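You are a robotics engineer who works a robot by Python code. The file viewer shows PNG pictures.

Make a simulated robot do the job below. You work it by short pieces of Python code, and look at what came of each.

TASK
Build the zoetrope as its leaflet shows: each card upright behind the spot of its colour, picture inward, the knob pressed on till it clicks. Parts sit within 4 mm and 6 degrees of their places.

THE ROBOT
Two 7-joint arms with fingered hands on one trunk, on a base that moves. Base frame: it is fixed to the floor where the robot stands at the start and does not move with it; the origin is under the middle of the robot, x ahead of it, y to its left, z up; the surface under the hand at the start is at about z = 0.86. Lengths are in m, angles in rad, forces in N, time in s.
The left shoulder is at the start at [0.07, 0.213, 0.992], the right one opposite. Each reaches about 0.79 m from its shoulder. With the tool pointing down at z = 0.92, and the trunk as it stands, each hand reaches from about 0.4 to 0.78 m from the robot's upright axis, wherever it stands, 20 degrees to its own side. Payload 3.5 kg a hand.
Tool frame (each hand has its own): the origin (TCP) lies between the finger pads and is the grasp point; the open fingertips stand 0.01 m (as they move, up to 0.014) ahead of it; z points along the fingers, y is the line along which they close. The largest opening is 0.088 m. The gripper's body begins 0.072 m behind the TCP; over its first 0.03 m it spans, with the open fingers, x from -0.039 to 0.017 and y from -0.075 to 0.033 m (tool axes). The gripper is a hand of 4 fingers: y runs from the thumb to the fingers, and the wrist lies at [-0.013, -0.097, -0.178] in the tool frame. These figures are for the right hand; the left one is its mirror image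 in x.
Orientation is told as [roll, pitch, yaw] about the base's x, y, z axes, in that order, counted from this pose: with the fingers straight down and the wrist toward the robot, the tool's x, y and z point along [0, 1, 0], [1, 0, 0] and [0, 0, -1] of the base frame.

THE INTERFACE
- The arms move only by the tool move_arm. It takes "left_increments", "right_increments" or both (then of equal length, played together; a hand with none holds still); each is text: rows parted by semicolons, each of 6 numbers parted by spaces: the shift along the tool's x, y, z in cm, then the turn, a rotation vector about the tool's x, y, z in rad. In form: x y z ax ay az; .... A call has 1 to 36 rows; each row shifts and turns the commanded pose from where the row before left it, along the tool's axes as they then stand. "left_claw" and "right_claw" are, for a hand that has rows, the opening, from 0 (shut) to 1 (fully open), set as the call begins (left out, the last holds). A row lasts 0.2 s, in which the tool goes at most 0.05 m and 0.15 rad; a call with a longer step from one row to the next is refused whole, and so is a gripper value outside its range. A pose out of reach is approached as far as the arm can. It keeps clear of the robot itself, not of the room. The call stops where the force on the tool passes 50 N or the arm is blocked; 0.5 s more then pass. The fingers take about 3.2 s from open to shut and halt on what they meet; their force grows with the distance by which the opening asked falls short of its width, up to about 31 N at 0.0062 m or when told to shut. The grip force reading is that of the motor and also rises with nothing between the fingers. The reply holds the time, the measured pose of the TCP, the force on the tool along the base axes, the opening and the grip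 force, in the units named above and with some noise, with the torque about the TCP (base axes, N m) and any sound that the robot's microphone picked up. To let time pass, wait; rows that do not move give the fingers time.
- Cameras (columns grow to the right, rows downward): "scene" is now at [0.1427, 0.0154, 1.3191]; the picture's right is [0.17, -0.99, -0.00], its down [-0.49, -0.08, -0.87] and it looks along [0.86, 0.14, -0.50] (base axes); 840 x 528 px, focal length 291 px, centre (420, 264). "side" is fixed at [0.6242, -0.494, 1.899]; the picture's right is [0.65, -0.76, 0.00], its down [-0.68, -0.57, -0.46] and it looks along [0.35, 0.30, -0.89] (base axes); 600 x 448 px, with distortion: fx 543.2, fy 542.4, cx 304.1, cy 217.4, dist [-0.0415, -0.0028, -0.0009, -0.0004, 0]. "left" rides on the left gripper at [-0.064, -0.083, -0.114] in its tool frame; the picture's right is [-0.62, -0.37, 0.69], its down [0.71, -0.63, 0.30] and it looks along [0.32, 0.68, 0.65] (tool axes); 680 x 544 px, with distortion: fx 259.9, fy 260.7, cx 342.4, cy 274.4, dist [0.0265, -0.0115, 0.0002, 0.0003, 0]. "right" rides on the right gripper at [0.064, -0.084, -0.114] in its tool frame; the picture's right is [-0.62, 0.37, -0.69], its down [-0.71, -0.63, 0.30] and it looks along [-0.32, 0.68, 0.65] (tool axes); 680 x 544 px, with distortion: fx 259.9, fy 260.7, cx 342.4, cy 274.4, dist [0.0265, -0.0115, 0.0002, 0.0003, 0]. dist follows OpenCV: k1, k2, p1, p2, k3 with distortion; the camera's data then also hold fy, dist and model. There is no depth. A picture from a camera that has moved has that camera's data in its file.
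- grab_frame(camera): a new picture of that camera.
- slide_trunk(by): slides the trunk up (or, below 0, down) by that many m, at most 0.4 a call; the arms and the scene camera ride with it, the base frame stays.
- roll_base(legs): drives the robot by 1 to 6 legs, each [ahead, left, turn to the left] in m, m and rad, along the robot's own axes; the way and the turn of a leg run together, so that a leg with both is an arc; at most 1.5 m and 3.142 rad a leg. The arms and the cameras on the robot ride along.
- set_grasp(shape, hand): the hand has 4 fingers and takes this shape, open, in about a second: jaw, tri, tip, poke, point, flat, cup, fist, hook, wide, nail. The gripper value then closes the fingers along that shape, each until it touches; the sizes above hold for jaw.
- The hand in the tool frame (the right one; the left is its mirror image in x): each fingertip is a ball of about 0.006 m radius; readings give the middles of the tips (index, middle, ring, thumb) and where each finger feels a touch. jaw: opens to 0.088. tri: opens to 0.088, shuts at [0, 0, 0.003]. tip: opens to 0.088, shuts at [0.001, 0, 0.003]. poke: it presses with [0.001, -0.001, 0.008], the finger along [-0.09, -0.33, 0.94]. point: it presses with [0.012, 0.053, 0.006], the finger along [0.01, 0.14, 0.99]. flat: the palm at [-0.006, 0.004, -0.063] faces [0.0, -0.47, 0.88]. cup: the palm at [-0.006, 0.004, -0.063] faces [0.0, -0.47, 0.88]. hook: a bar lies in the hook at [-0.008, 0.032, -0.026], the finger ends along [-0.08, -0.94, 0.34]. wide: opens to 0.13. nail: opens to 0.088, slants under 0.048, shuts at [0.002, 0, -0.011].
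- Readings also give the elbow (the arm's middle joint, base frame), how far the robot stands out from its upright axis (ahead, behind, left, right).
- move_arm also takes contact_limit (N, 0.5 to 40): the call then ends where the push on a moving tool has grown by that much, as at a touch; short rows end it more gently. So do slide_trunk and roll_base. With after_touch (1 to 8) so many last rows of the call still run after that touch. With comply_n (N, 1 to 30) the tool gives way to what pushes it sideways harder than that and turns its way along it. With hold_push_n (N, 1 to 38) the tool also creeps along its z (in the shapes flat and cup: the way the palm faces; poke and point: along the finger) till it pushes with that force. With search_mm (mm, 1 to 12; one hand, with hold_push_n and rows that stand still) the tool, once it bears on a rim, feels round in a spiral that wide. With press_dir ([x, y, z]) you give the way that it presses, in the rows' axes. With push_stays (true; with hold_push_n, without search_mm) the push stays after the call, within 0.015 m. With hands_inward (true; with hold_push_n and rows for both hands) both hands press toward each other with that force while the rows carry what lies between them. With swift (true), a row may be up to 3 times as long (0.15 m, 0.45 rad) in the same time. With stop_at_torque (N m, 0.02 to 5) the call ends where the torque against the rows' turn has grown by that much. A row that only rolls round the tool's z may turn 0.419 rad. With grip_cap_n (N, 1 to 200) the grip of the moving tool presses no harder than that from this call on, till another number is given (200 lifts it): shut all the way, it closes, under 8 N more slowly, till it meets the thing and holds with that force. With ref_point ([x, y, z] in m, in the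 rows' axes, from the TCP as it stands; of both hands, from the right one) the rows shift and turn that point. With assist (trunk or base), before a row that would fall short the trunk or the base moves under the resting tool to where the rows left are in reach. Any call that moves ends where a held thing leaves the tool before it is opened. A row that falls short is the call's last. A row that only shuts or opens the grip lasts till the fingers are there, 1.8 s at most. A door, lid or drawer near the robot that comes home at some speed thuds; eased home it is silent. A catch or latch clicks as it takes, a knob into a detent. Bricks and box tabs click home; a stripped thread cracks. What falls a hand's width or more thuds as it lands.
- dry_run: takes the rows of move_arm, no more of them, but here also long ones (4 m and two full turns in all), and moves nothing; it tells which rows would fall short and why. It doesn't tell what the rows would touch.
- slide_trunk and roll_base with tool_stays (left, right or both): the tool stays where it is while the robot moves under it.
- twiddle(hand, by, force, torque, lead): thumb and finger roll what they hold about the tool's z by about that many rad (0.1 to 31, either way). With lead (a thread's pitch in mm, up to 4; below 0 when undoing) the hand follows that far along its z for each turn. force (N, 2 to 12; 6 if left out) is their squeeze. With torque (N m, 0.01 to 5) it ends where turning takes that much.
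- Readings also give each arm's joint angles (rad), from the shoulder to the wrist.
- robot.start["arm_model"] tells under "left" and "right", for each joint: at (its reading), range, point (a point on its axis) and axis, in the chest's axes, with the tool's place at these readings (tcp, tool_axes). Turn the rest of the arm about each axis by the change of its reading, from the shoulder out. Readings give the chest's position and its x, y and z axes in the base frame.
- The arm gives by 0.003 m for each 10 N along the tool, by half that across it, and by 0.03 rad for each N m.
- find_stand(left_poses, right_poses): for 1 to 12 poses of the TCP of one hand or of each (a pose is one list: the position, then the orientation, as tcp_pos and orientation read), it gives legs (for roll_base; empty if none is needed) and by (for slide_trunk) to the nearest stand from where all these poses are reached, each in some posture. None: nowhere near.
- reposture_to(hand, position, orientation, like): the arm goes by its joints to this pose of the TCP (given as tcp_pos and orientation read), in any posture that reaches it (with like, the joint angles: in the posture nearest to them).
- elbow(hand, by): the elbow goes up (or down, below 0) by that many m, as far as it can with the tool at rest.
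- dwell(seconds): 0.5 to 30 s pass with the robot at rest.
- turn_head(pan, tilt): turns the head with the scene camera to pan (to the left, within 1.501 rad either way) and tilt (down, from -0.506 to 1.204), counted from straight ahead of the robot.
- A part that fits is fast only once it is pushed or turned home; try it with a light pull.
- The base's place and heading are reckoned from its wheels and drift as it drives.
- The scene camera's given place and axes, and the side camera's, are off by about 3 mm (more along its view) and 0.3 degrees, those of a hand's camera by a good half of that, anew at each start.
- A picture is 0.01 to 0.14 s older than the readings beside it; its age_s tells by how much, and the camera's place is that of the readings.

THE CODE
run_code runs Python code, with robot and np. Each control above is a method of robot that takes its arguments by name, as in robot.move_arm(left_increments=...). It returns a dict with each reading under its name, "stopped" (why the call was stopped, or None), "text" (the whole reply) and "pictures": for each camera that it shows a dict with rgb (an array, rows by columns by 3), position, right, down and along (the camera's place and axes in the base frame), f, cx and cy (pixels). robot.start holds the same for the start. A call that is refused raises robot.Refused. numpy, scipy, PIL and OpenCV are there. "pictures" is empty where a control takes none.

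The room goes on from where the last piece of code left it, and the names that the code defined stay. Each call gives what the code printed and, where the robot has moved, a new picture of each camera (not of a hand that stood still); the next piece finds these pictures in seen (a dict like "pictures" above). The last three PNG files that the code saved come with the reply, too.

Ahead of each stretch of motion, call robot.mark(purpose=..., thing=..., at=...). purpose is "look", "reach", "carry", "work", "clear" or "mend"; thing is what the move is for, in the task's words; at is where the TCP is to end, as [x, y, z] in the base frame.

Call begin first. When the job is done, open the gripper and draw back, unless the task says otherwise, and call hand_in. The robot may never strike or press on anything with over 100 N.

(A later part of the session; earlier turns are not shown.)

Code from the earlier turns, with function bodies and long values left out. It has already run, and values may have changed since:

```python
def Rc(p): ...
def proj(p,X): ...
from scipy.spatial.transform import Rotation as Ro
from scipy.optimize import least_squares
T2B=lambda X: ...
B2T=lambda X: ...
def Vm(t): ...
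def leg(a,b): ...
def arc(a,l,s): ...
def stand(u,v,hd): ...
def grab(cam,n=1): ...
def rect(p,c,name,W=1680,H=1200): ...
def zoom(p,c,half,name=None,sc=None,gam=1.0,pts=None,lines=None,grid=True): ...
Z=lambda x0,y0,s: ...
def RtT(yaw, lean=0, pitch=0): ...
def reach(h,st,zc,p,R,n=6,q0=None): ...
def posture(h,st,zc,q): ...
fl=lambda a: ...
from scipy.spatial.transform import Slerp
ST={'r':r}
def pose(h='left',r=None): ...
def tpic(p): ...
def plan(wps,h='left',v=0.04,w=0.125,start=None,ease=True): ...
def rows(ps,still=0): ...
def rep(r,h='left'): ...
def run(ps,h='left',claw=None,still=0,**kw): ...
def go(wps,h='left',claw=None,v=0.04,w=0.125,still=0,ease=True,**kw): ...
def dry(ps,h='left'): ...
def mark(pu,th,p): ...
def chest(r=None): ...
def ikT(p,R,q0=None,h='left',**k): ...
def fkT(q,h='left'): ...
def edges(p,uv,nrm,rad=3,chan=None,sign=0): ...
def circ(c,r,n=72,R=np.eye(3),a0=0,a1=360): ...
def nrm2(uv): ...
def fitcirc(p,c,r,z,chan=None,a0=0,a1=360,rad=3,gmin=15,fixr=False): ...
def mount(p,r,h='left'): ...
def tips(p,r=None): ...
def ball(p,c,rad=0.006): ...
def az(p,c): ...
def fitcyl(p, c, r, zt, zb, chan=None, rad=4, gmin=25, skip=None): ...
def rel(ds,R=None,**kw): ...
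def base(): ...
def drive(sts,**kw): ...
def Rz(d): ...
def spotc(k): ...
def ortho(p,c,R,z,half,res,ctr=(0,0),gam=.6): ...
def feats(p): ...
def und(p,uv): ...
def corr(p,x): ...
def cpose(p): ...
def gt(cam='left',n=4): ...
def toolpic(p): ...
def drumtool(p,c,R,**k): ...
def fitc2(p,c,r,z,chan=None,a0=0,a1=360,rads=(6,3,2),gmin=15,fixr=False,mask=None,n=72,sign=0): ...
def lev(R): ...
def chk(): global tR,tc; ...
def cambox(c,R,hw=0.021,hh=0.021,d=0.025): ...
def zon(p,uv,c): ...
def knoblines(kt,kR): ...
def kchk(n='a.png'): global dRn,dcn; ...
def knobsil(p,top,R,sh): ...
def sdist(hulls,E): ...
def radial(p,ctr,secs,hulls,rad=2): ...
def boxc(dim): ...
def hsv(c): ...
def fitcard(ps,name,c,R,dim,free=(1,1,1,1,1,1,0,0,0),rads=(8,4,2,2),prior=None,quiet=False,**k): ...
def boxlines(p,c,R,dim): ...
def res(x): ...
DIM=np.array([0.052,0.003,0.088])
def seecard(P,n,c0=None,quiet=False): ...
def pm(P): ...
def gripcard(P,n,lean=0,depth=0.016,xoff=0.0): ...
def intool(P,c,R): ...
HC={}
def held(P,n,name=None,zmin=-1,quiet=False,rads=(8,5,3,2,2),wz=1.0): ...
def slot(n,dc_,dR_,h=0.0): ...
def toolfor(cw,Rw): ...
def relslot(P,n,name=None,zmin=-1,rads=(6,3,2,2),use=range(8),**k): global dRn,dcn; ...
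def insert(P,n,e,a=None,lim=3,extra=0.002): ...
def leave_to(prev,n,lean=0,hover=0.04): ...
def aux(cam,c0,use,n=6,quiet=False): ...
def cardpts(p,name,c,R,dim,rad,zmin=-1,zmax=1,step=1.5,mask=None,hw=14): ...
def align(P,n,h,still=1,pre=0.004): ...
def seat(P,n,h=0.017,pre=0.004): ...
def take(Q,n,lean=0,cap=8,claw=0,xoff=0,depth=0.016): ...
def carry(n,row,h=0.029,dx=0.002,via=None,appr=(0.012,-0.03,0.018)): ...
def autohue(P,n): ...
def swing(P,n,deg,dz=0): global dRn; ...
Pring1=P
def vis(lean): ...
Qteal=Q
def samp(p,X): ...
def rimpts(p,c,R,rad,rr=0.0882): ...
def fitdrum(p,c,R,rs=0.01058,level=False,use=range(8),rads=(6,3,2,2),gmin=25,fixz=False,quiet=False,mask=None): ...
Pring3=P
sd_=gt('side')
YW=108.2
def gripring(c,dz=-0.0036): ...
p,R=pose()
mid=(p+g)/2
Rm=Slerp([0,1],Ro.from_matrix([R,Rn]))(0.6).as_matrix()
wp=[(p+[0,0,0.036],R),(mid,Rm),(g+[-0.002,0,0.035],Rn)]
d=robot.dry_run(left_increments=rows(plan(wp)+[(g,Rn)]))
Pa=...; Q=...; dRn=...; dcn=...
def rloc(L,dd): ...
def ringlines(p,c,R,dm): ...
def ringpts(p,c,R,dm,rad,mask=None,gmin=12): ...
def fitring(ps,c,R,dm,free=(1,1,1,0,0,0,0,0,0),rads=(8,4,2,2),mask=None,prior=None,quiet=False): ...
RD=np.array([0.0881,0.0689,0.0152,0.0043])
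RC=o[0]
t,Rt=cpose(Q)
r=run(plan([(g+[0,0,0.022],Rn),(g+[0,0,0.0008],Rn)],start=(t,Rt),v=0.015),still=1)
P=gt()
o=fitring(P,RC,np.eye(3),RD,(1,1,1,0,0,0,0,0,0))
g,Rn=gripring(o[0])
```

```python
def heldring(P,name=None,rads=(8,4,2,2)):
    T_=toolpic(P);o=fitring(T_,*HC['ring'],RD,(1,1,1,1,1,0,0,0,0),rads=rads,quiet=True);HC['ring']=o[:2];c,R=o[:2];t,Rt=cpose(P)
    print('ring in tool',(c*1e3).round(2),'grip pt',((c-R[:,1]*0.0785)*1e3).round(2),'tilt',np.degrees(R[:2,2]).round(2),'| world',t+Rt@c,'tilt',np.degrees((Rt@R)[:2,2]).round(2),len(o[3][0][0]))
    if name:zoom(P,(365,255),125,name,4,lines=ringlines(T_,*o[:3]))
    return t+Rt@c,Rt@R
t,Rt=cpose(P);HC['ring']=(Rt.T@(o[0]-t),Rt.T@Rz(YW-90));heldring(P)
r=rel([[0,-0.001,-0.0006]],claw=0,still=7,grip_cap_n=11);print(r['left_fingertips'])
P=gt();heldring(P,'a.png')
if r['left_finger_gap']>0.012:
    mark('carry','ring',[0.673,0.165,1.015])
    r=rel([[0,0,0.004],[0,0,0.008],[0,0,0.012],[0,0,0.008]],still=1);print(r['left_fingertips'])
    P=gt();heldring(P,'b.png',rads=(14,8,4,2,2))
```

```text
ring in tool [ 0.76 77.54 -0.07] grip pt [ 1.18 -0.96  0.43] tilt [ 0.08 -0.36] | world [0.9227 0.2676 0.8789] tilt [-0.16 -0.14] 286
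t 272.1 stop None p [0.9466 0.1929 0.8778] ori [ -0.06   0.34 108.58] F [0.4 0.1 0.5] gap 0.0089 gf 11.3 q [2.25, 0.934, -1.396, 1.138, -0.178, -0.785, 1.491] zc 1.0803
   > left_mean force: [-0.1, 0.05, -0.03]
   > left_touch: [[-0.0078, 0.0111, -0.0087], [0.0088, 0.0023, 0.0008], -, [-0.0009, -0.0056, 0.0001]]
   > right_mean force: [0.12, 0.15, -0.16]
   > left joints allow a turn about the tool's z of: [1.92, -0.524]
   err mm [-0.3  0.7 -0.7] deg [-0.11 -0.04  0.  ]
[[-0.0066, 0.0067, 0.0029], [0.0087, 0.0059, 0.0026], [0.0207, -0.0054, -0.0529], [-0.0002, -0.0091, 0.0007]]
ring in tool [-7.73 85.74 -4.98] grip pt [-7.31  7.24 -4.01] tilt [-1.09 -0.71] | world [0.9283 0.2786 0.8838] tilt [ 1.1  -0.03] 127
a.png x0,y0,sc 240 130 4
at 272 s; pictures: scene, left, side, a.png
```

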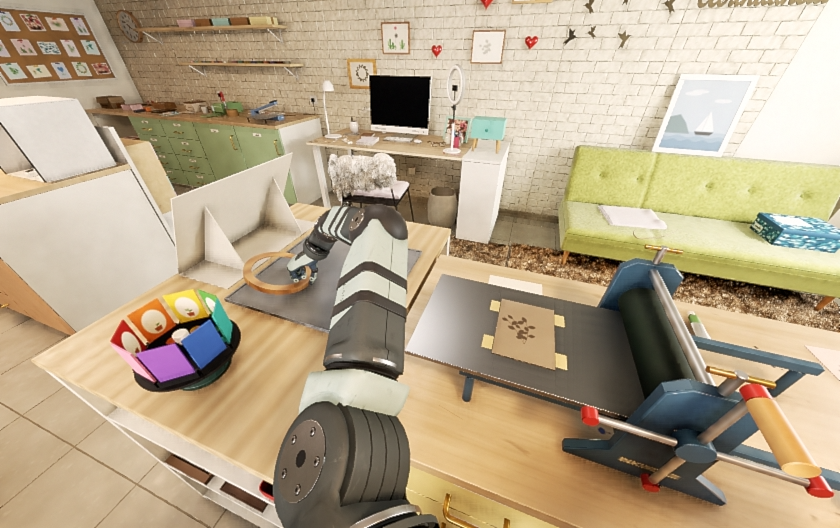

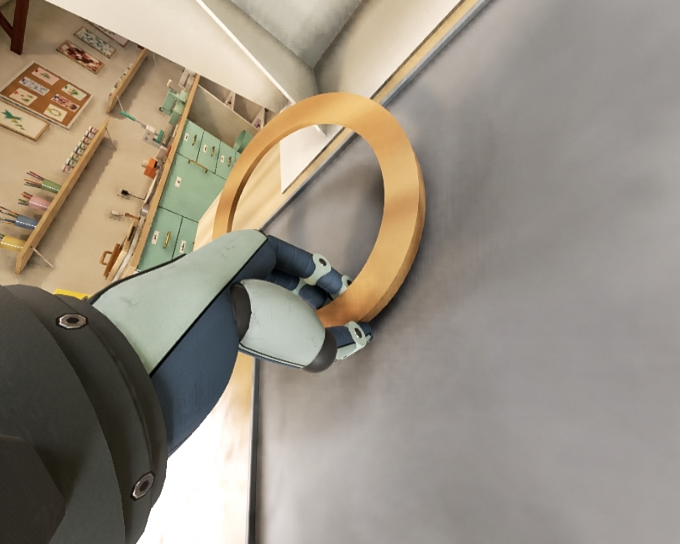

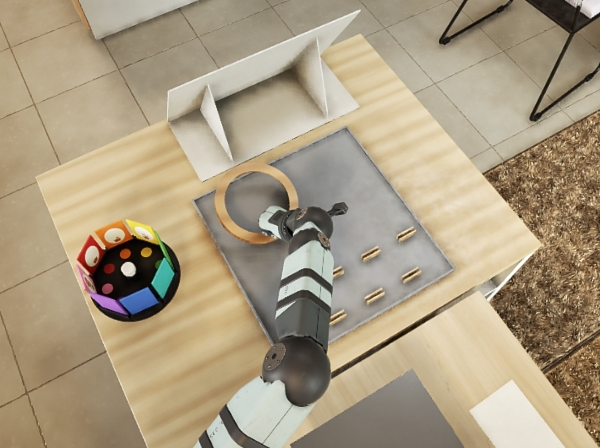

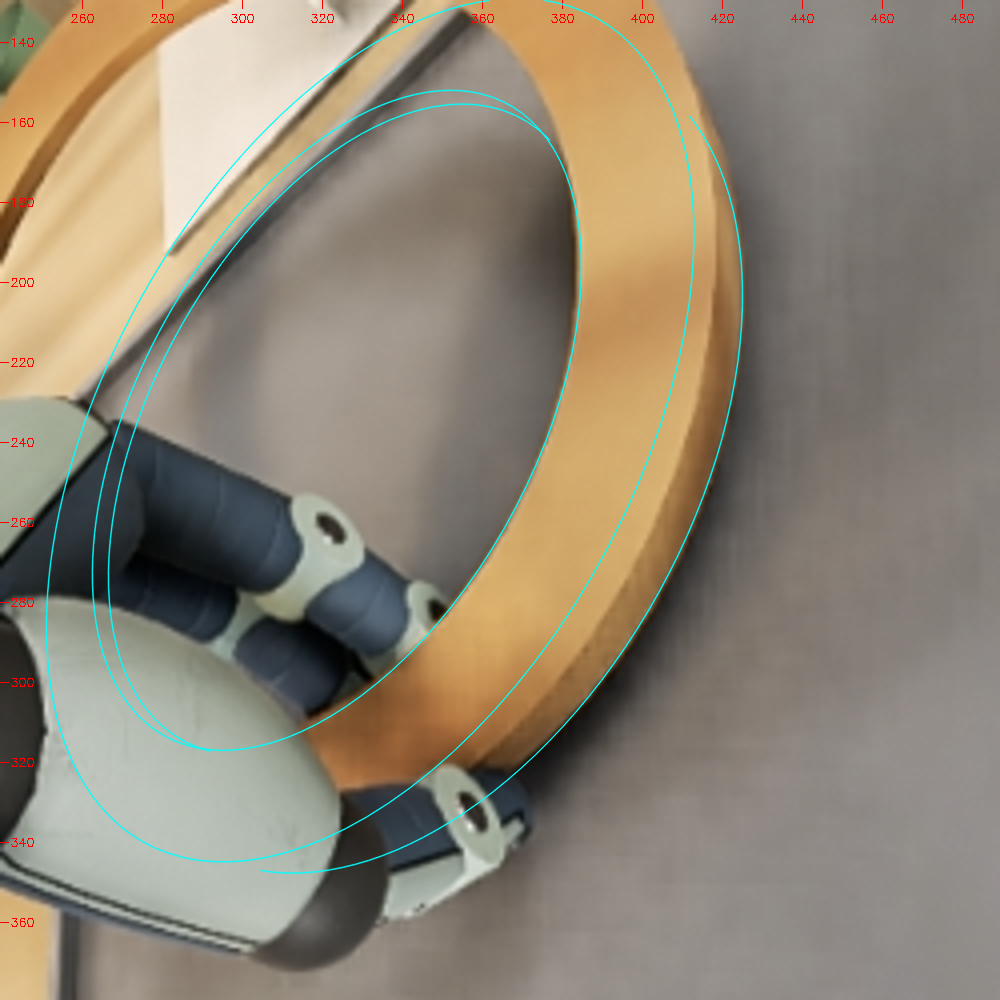

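```python
R_=Rt.T@Rz(YW-90)@Ro.from_euler('x',20,degrees=True).as_matrix();HC['ring']=(np.array([0.001,0.001,-0.008])+R_[:,1]*0.0785,R_)
P=gt(n=8);cw,Rw=heldring(P,None,rads=(14,10,6,4,2,2));c,R_=HC['ring']
zoom(P,(330,225),145,'a.png',4,lines=ringlines(toolpic(P),c,R_,RD),pts=proj(toolpic(P),np.array(r['left_fingertips'])[[0,1,3]]))
def inring(X):
    Y=(np.array(X)-HC['ring'][0])@HC['ring'][1];return (np.c_[np.hypot(Y[:,0],Y[:,1]),Y[:,2]]*1e3).round(1).tolist()
print('tips r,z',inring(np.array(r['left_fingertips'])[[0,1,3]]))
print('touch',inring([[-0.0078, 0.0111, -0.0087], [0.0088, 0.0023, 0.0008],[-0.0009, -0.0056, 0.0001]]))
print('lowest',(circ([0,0,-RD[2]],RD[0])@Rw.T+cw)[:,2].min())
sc1=gt('scene');zoom(sc1,(283,272),45,'b.png',11)
zoom(Pring1,(575,60),(105,60),'c.png',5,gam=.4)
```

```text
ring in tool [-12.96  76.34 -32.01] grip pt [-12.6    1.71  -7.66] tilt [ -3.32 -17.76] | world [0.9362 0.2715 0.9109] tilt [  8.64 -15.5 ] 315
a.png x0,y0,sc 185 80 4
tips r,z [[77.2, -11.9], [80.5, -12.3], [92.2, -5.3]]
touch [[69.4, -2.2], [83.3, -9.4], [88.6, -5.8]]
lowest 0.8691159741317203
b.png x0,y0,sc 238 227 11
c.png x0,y0,sc 470 0 5
at 272 s; pictures: a.png, b.png, c.png
```

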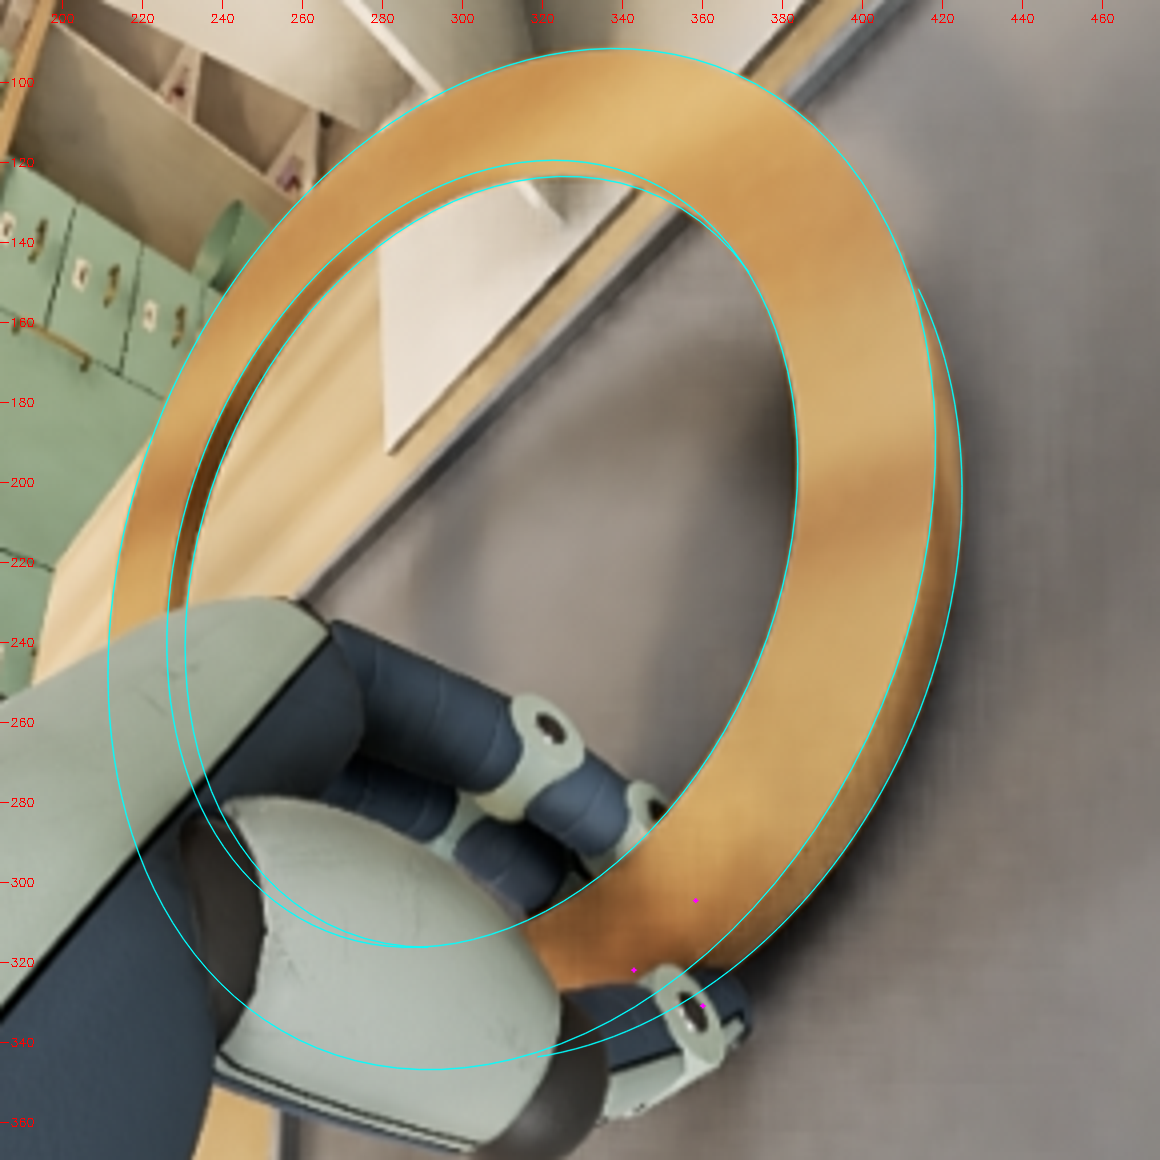

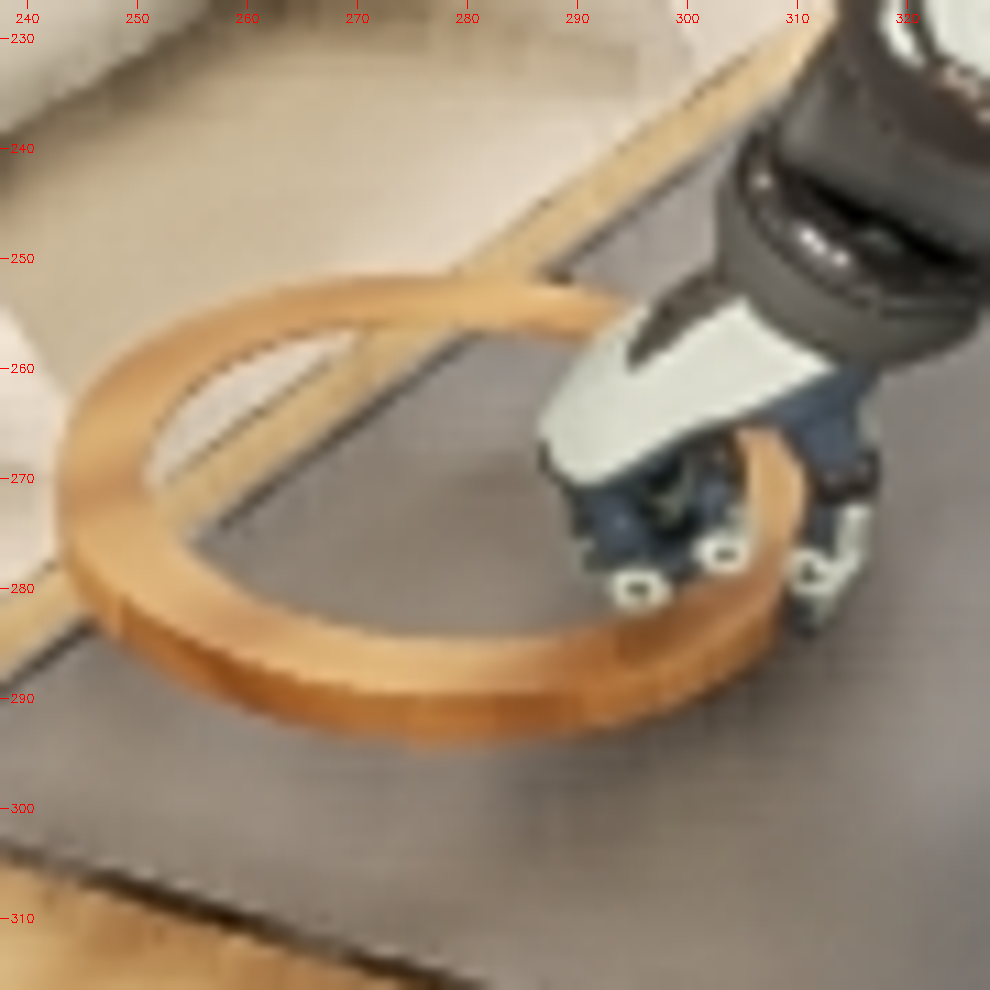

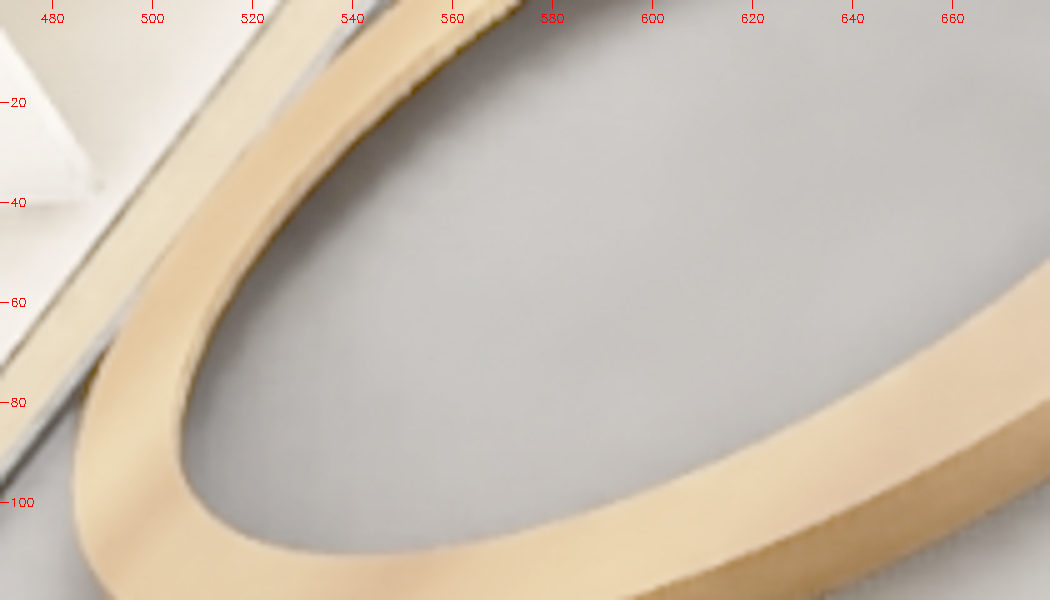

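```python
t,Rt=cpose(P);tp=np.array([0,0.006,0.003]);pv=t+Rt@tp
Rn=RtT(YW,-2,-15.5);pn=pv+[0,0,-0.002]-Rn@tp
print('ring tilt then',np.degrees((Rn@HC['ring'][1])[:2,2]),pn+Rn@HC['ring'][0], 'alt',np.degrees((RtT(YW,2,-15.5)@HC['ring'][1])[:2,2]))
best=min((-3,-2,2,3),key=lambda l:np.linalg.norm((RtT(YW,l,-15.5)@HC['ring'][1])[:2,2]));Rn=RtT(YW,best,-15.5);pn=pv+[0,0,-0.002]-Rn@tp
ps=plan([(pn,Rn)],start=(t,Rt),w=0.07)
d=robot.dry_run(left_increments=rows(ps));print(d['text'])
print(proj(toolpic(P),np.array([[-0.0075, 0.0233, 0.0049], [0.0071, 0.0245, 0.0043],[0.0001, -0.0236, 0.0028]])))
if 'every row' in d['text']:
    mark('mend','ring',pn);r=run(ps,contact_limit=4)
    r=run([pose()],claw=0.035/0.088,still=1)
    P=gt();o=fitring(P,[0.935,0.272,0.880],np.eye(3),RD,(1,1,1,0,0,0,0,0,0),rads=(14,8,4,2,2));RC=o[0]
    zoom(P,(350,235),135,'a.png',4,lines=ringlines(P,*o[:3]),pts=proj(toolpic(P),np.array(r['left_fingertips'])[[0,1,3]]));print(r['left_fingertips'],cpose(P)[0])
```

```text
ring tilt then [ 5.8492 -0.7914] [0.935  0.278  0.8887] alt [ 2.0603 -2.0371]
every row is in reach
left fingertips at the last pose, as now bent (base frame): [[0.963, -0.134, 0.874], [0.948, -0.135, 0.874], [0.933, -0.131, 0.93], [0.956, -0.149, 0.879]]
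[[350.8445 286.5779]
 [335.9342 300.2373]
 [373.6486 352.9927]]
t 273.8 stop None p [0.9468 0.1919 0.8766] ori [ -2.92  15.41 107.14] F [-0.1  0.2 -0.3] gap 0.008 gf 10.8 q [2.609, 1.023, -1.573, 1.08, -0.304, -0.813, 1.443] zc 1.0803
   > left_touch: [[-0.0068, 0.0106, -0.0094], [0.0082, 0.002, 0.0006], -, [0.0, -0.005, -0.0002]]
   > left joints allow a turn about the tool's z of: [1.571, -0.524]
   err mm [-0.9 -3.8 -2.1] deg [ 0.01  0.2  -0.28]
t 275.7 stop None p [0.9471 0.1919 0.8824] ori [ -3.09  14.95 107.03] F [ 0.2 -2.1  8.4] gap 0.0381 gf 0.1 q [2.606, 1.019, -1.574, 1.075, -0.302, -0.817, 1.443] zc 1.0803
   > left_mean force: [-0.18, -1.27, 3.18]
   > left_touch: [[-0.0033, 0.0284, 0.009], [0.011, 0.0232, 0.0093], -, -]
   > right_mean force: [-0.06, 0.15, 0.08]
   > left joints allow a turn about the tool's z of: [1.571, -0.524]
ring [0.9307 0.276  0.8787] axis [0. 0. 1.] [88.1 68.9 15.2  4.3] n [328] res 0.12
a.png x0,y0,sc 215 100 4
[[-0.0065, 0.0258, 0.0029], [0.0066, 0.024, 0.0031], [0.0213, -0.0059, -0.0468], [0.0009, -0.0243, 0.0013]] [0.9471 0.194  0.8811]
at 276 s; pictures: scene, left, side, a.png
```

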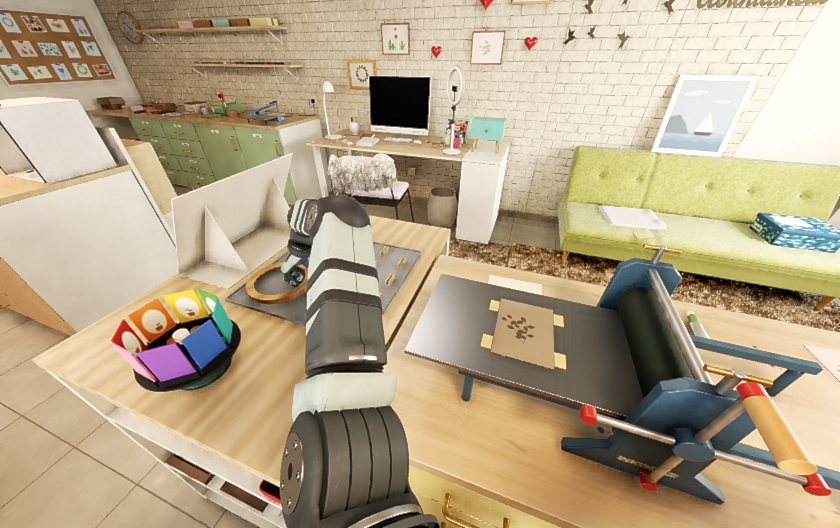

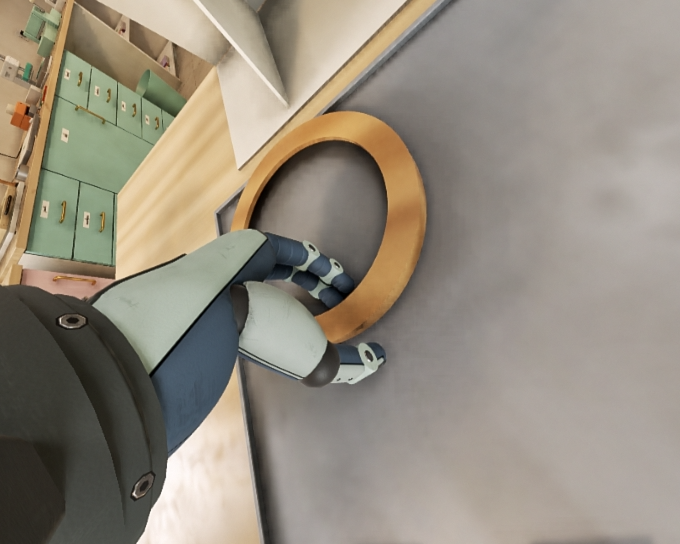

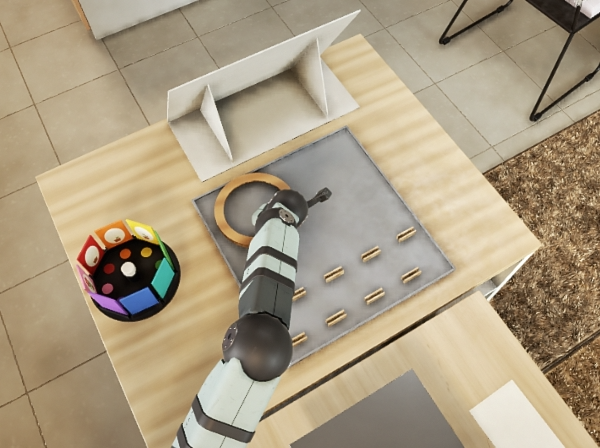

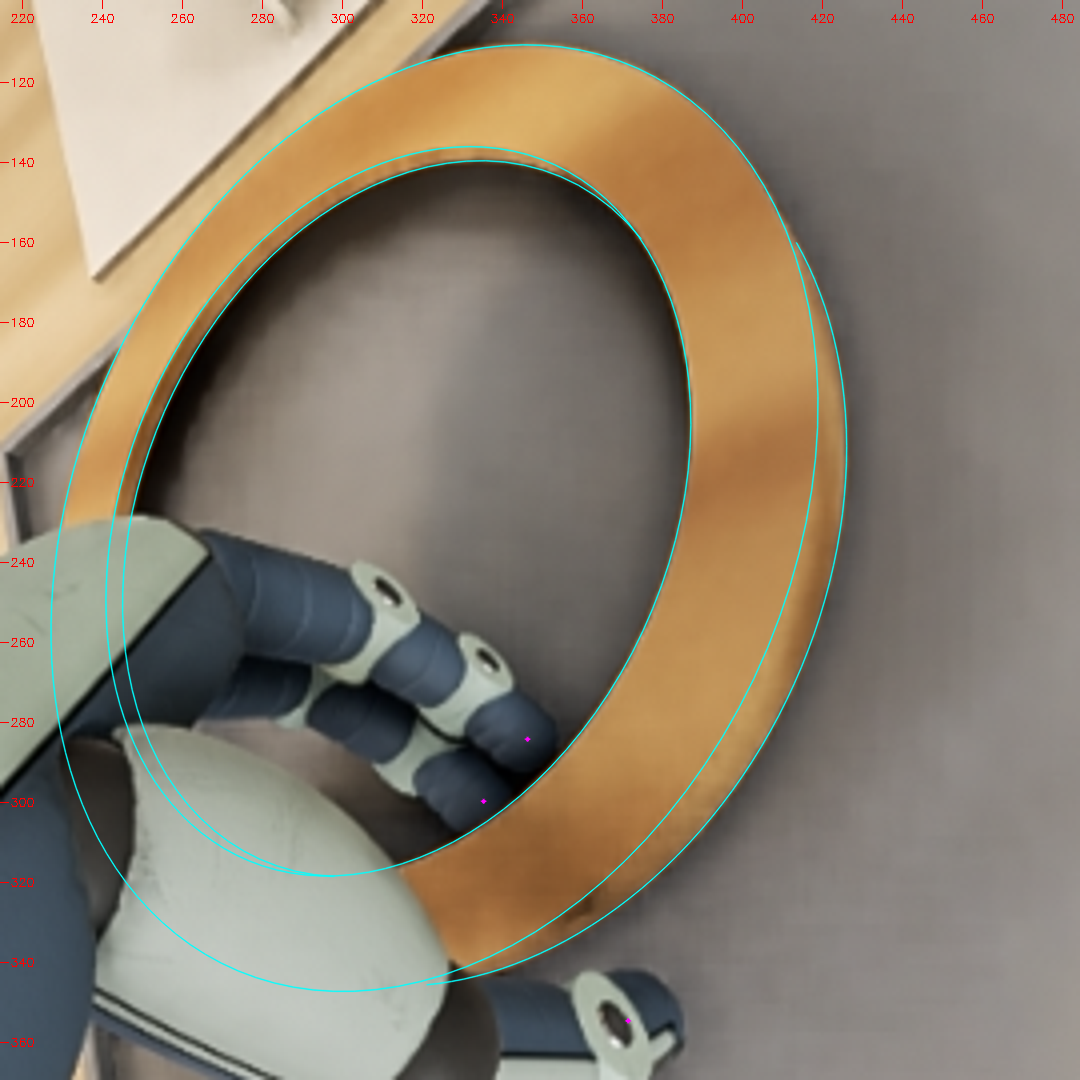

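```python
a_=np.radians(YW+180);g=np.r_[RC[:2]+0.0785*np.array([np.cos(a_),np.sin(a_)])+[0.0012,-0.001],0.8810];Rn=RtT(YW,0,6)
t,Rt=cpose(P);Rm=Slerp([0,1],Ro.from_matrix([Rt,Rn]))
ps=plan([(t+(g-t)*.25+[0,0,0.004],Rm(.15).as_matrix()),(g+[0,0,0.004],Rm(.9).as_matrix()),(g,Rn)],start=(t,Rt),w=0.08,v=0.004)
mark('mend','ring',g);r=run(ps,still=1)
P=gt();o=fitring(P,RC,np.eye(3),RD,(1,1,1,0,0,0,0,0,0));t,Rt=cpose(P);HC['ring']=(Rt.T@(o[0]-t),Rt.T@Rz(YW-90));heldring(P,'a.png');print(t,r['left_fingertips'])
print(inring([[-.007,0.0148,0.0033],[.0075,0.0148,0.0033],[0,-0.0148,0.0024]]))
```

```text
t 277.8 stop None p [0.9567 0.2001 0.8786] ori [  0.06  -5.79 108.06] F [ 0.2 -1.   2.3] gap 0.0363 gf 0.0 q [2.093, 0.929, -1.351, 1.087, -0.182, -0.792, 1.552] zc 1.0783
   > left_touch: [-, -, -, [-0.0017, -0.0269, 0.0102]]
   > left joints allow a turn about the tool's z of: [1.92, -0.524]
   err mm [ 0.3 -0.4 -2.4] deg [-0.22 -0.01 -0.13]
ring [0.9301 0.2756 0.8795] axis [0. 0. 1.] [88.1 68.9 15.2  4.3] n [286] res 0.096
ring in tool [ 1.44 79.13  7.06] grip pt [ 1.32  1.03 -0.86] tilt [0.15 5.79] | world [0.9302 0.2756 0.8795] tilt [-0.09 -0.01] 285
a.png x0,y0,sc 240 130 4
[0.9562 0.2006 0.8786] [[-0.008, 0.024, 0.004], [0.0066, 0.024, 0.0031], [0.0213, -0.0059, -0.0468], [0.0009, -0.0243, 0.0013]]
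[[64.9, -2.8], [64.7, -2.7], [93.9, -4.8]]
at 278 s; pictures: scene, left, side, a.png
```

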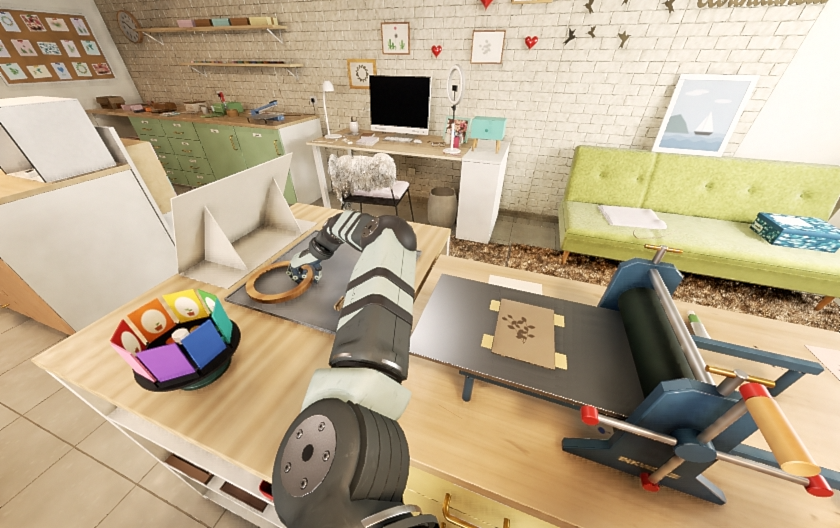

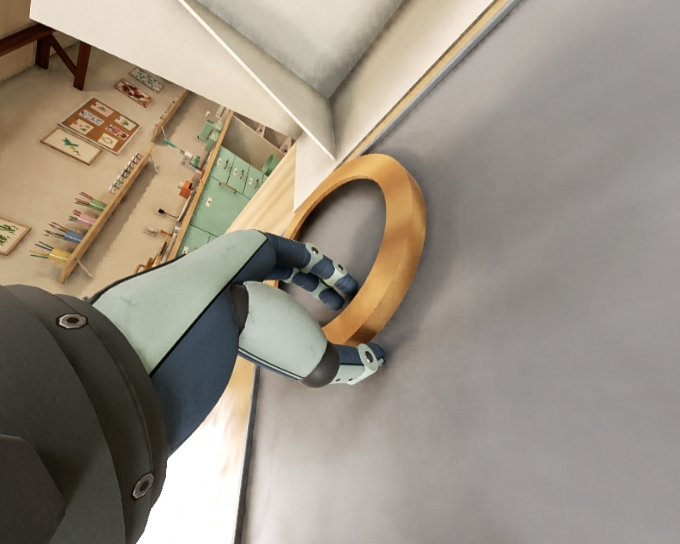

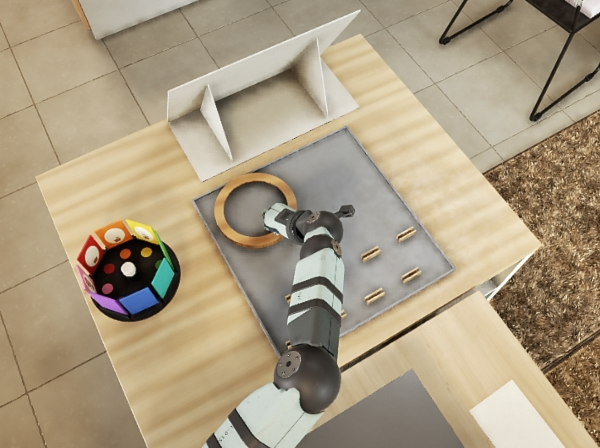

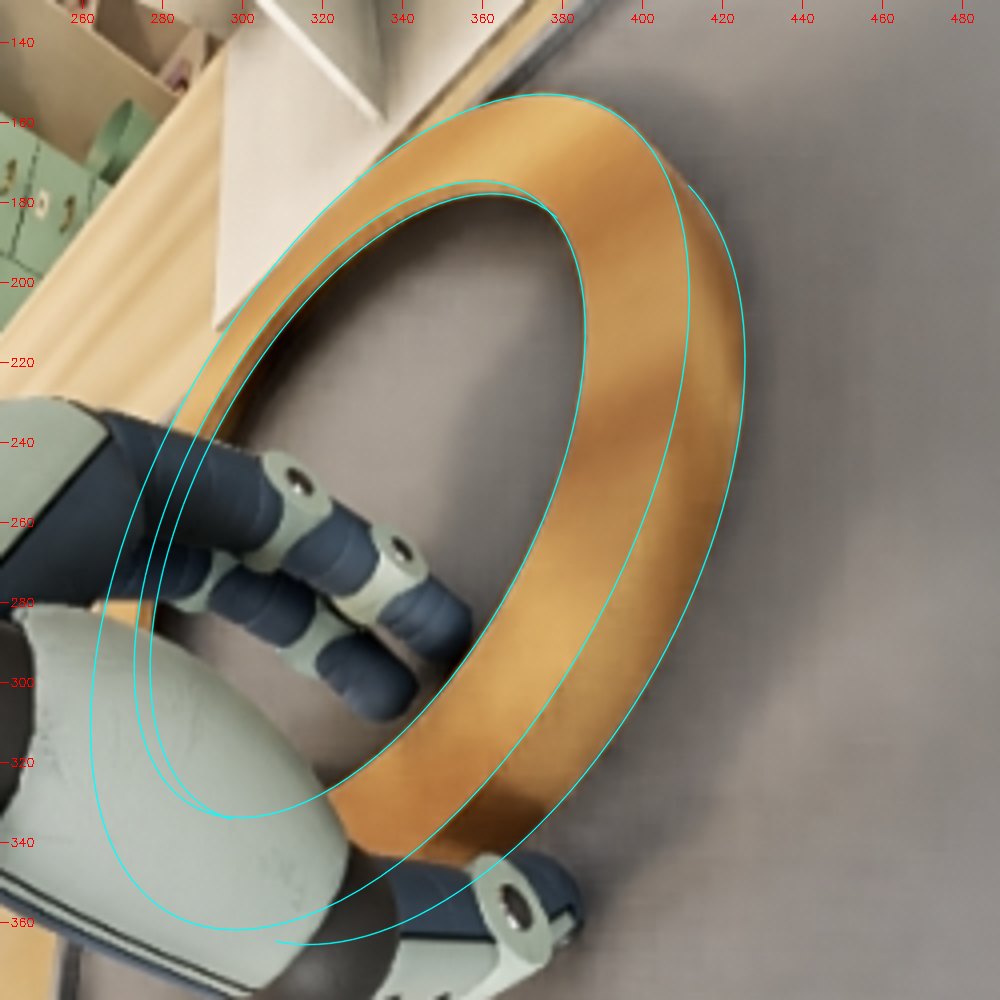

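```python
r=rel([[0,0,0.0014],[0,0,0.0013]],claw=0.027/0.088,still=1)
P=gt();heldring(P,'a.png');print(cpose(P)[0],r['left_fingertips'])
print(inring([[-.007,0.0148,0.0033],[.0075,0.0148,0.0033],[0,-0.0148,0.0024]]))
```

```text
t 278.9 stop None p [0.9587 0.1998 0.8804] ori [  0.06  -5.79 108.17] F [ 0.8 -0.8  0.4] gap 0.0261 gf 0.0 q [2.096, 0.927, -1.356, 1.086, -0.182, -0.796, 1.55] zc 1.0783
   > left joints allow a turn about the tool's z of: [1.92, -0.524]
   err mm [ 2.  -0.2 -0.9] deg [ 0.   -0.    0.11]
ring in tool [ 2.03 80.61  9.06] grip pt [1.91 2.51 1.2 ] tilt [0.27 5.74] | world [0.93   0.2778 0.8791] tilt [-0.16 -0.2 ] 281
a.png x0,y0,sc 240 130 4
[0.9571 0.2014 0.8798] [[-0.0066, 0.0188, 0.0028], [0.0064, 0.0184, 0.0027], [0.0213, -0.0059, -0.0468], [0.0005, -0.0195, 0.0035]]
[[66.7, -0.9], [66.3, -0.8], [95.6, -2.9]]
at 279 s; pictures: scene, left, side, a.png
```

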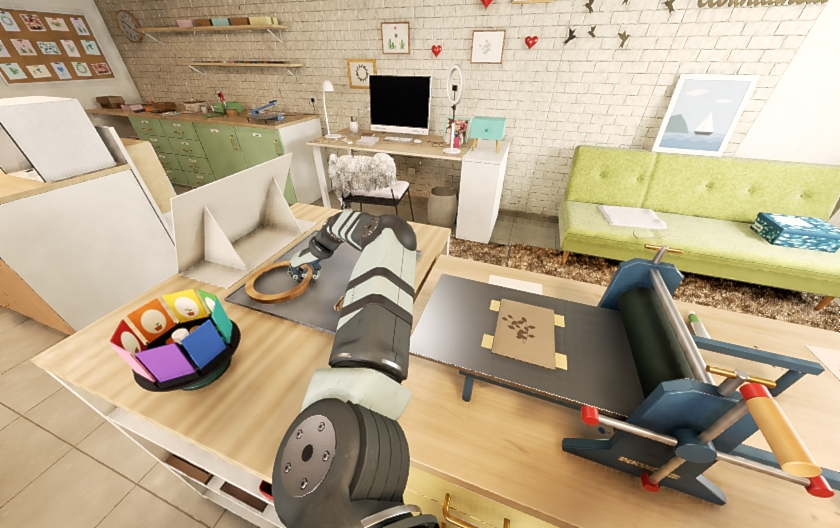

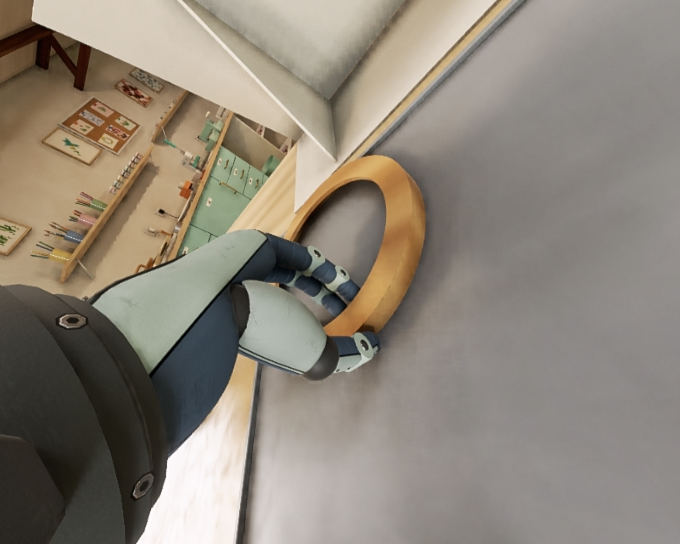

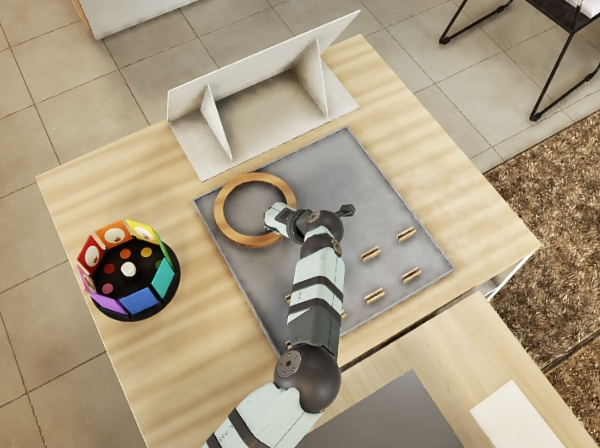

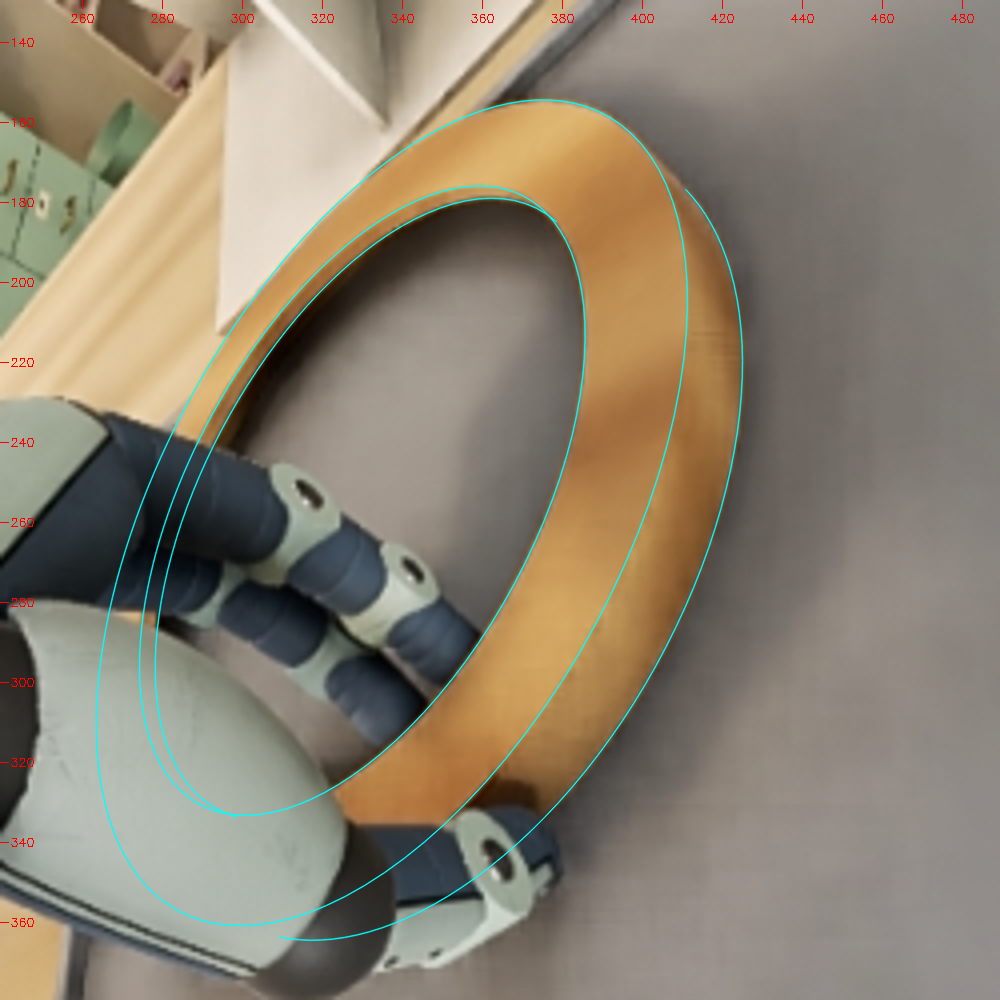

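```python
r=run([pose()],claw=0,still=6,grip_cap_n=6)
P=gt();heldring(P,'a.png');print(cpose(P)[0],r['left_fingertips'])
print(inring(np.array(r['left_fingertips'])[[0,1,3]]))
```

```text
t 280.9 stop None p [0.9583 0.1995 0.8803] ori [  0.06  -5.79 108.17] F [-0.3 -0.3 -0.1] gap 0.0142 gf 6.0 q [2.098, 0.925, -1.356, 1.091, -0.182, -0.794, 1.55] zc 1.0783
   > left_mean force: [-0.04, 0.02, -0.05]
   > left_touch: [[-0.008, 0.0109, 0.0025], [0.007, 0.0098, 0.0027], -, [-0.001, -0.0092, 0.0032]]
   > right_mean force: [0.03, -0.17, -0.12]
   > left joints allow a turn about the tool's z of: [1.92, -0.524]
ring in tool [ 1.48 80.25  8.63] grip pt [1.36 2.16 0.67] tilt [0.22 5.81] | world [0.9303 0.2772 0.8793] tilt [-0.14 -0.1 ] 279
a.png x0,y0,sc 240 130 4
[0.9568 0.2009 0.8797] [[-0.0069, 0.0132, 0.0024], [0.007, 0.0146, 0.0032], [0.021, -0.0066, -0.0533], [0.0002, -0.0141, 0.0037]]
[[67.9, -0.6], [66.1, -1.2], [94.4, -4.7]]
at 281 s; pictures: scene, left, side, a.png
```

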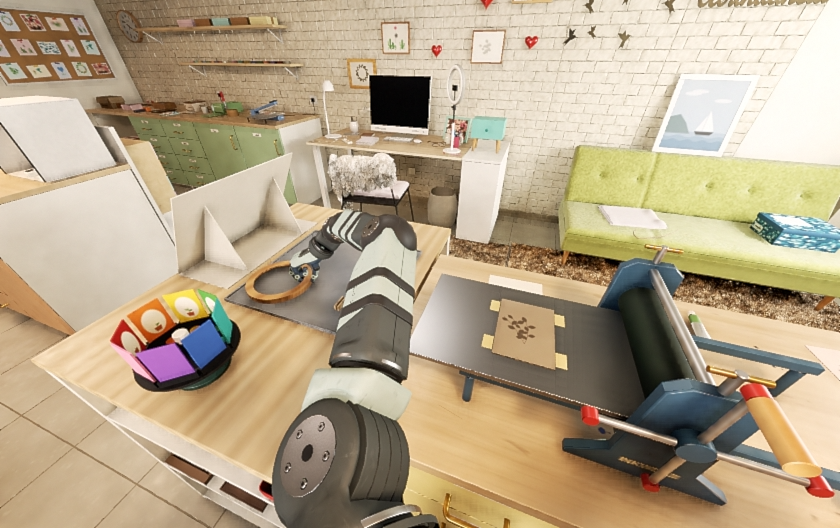

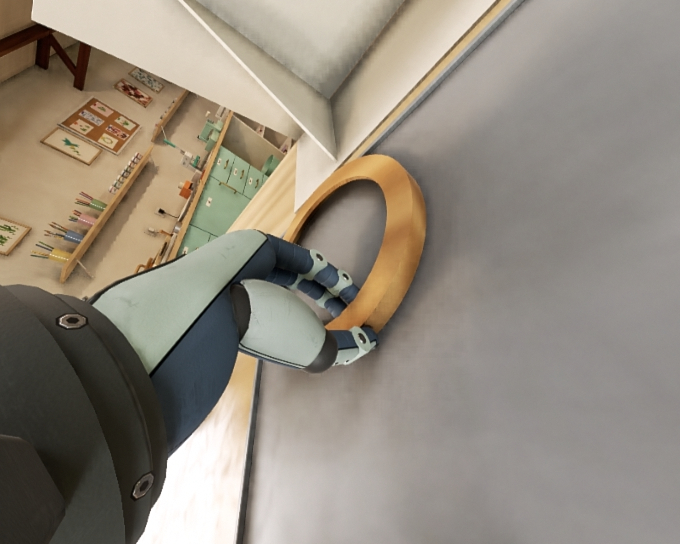

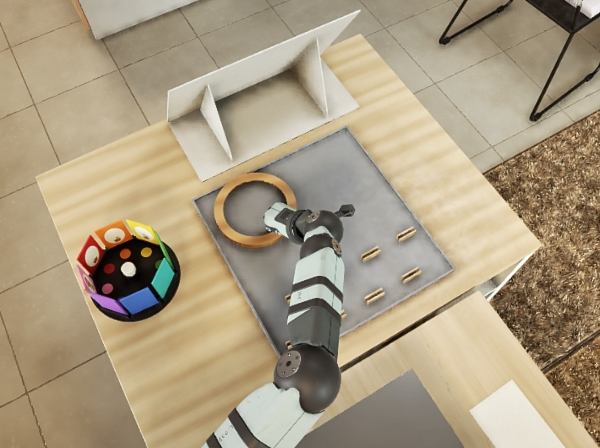

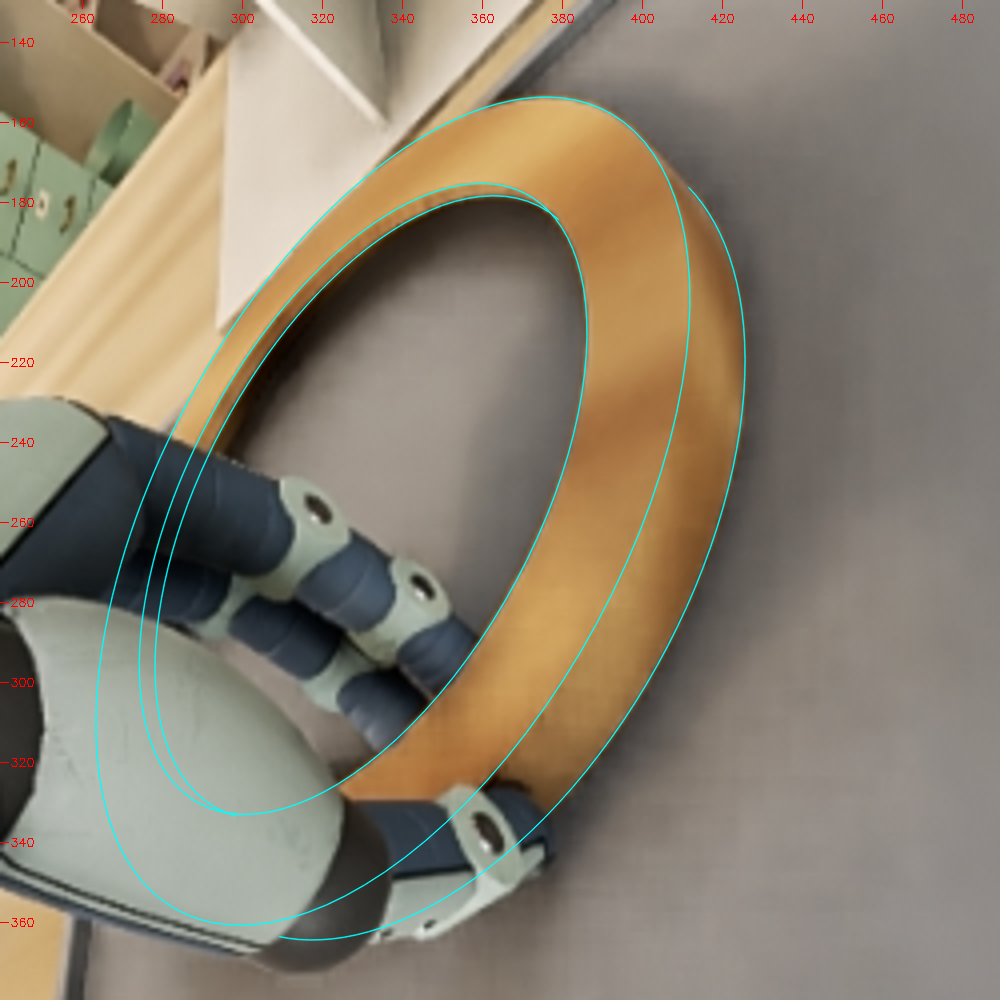

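```python
mark('carry','ring',[0.673,0.165,1.015])
r=rel([[0,0,0.002],[0,0,0.005],[0,0,0.008],[0,0,0.008],[0,0,0.005]],still=1,grip_cap_n=7.5);print(r['left_fingertips'])
P=gt();heldring(P,'a.png',rads=(14,8,4,2,2));print(inring(np.array(r['left_fingertips'])[[0,1,3]]))
```

```text
t 282.3 stop None p [0.9566 0.2005 0.9089] ori [ -0.    -5.73 108.17] F [-1.1 -0.7 -0.2] gap 0.0144 gf 7.4 q [2.173, 0.894, -1.433, 1.101, -0.194, -0.827, 1.52] zc 1.0783
   > left_touch: [[-0.0078, 0.0106, 0.0031], [0.0084, 0.0106, 0.0032], -, [0.0, -0.009, 0.0026]]
   > left joints allow a turn about the tool's z of: [1.92, -0.524]
   err mm [-1.6  1.   0.6] deg [-0.04 -0.07 -0.01]
[[-0.0073, 0.0137, 0.0029], [0.0068, 0.0137, 0.0034], [0.0227, -0.0034, -0.0548], [0.0005, -0.0132, 0.0026]]
ring in tool [ 1.86 80.79 16.16] grip pt [1.86 3.51 2.39] tilt [ 2.27 10.05] | world [0.928  0.2782 0.9003] tilt [-3.46  3.45] 275
a.png x0,y0,sc 240 130 4
[[69.0, 0.9], [68.5, 1.0], [94.9, -3.2]]
at 282 s; pictures: scene, left, side, a.png
```

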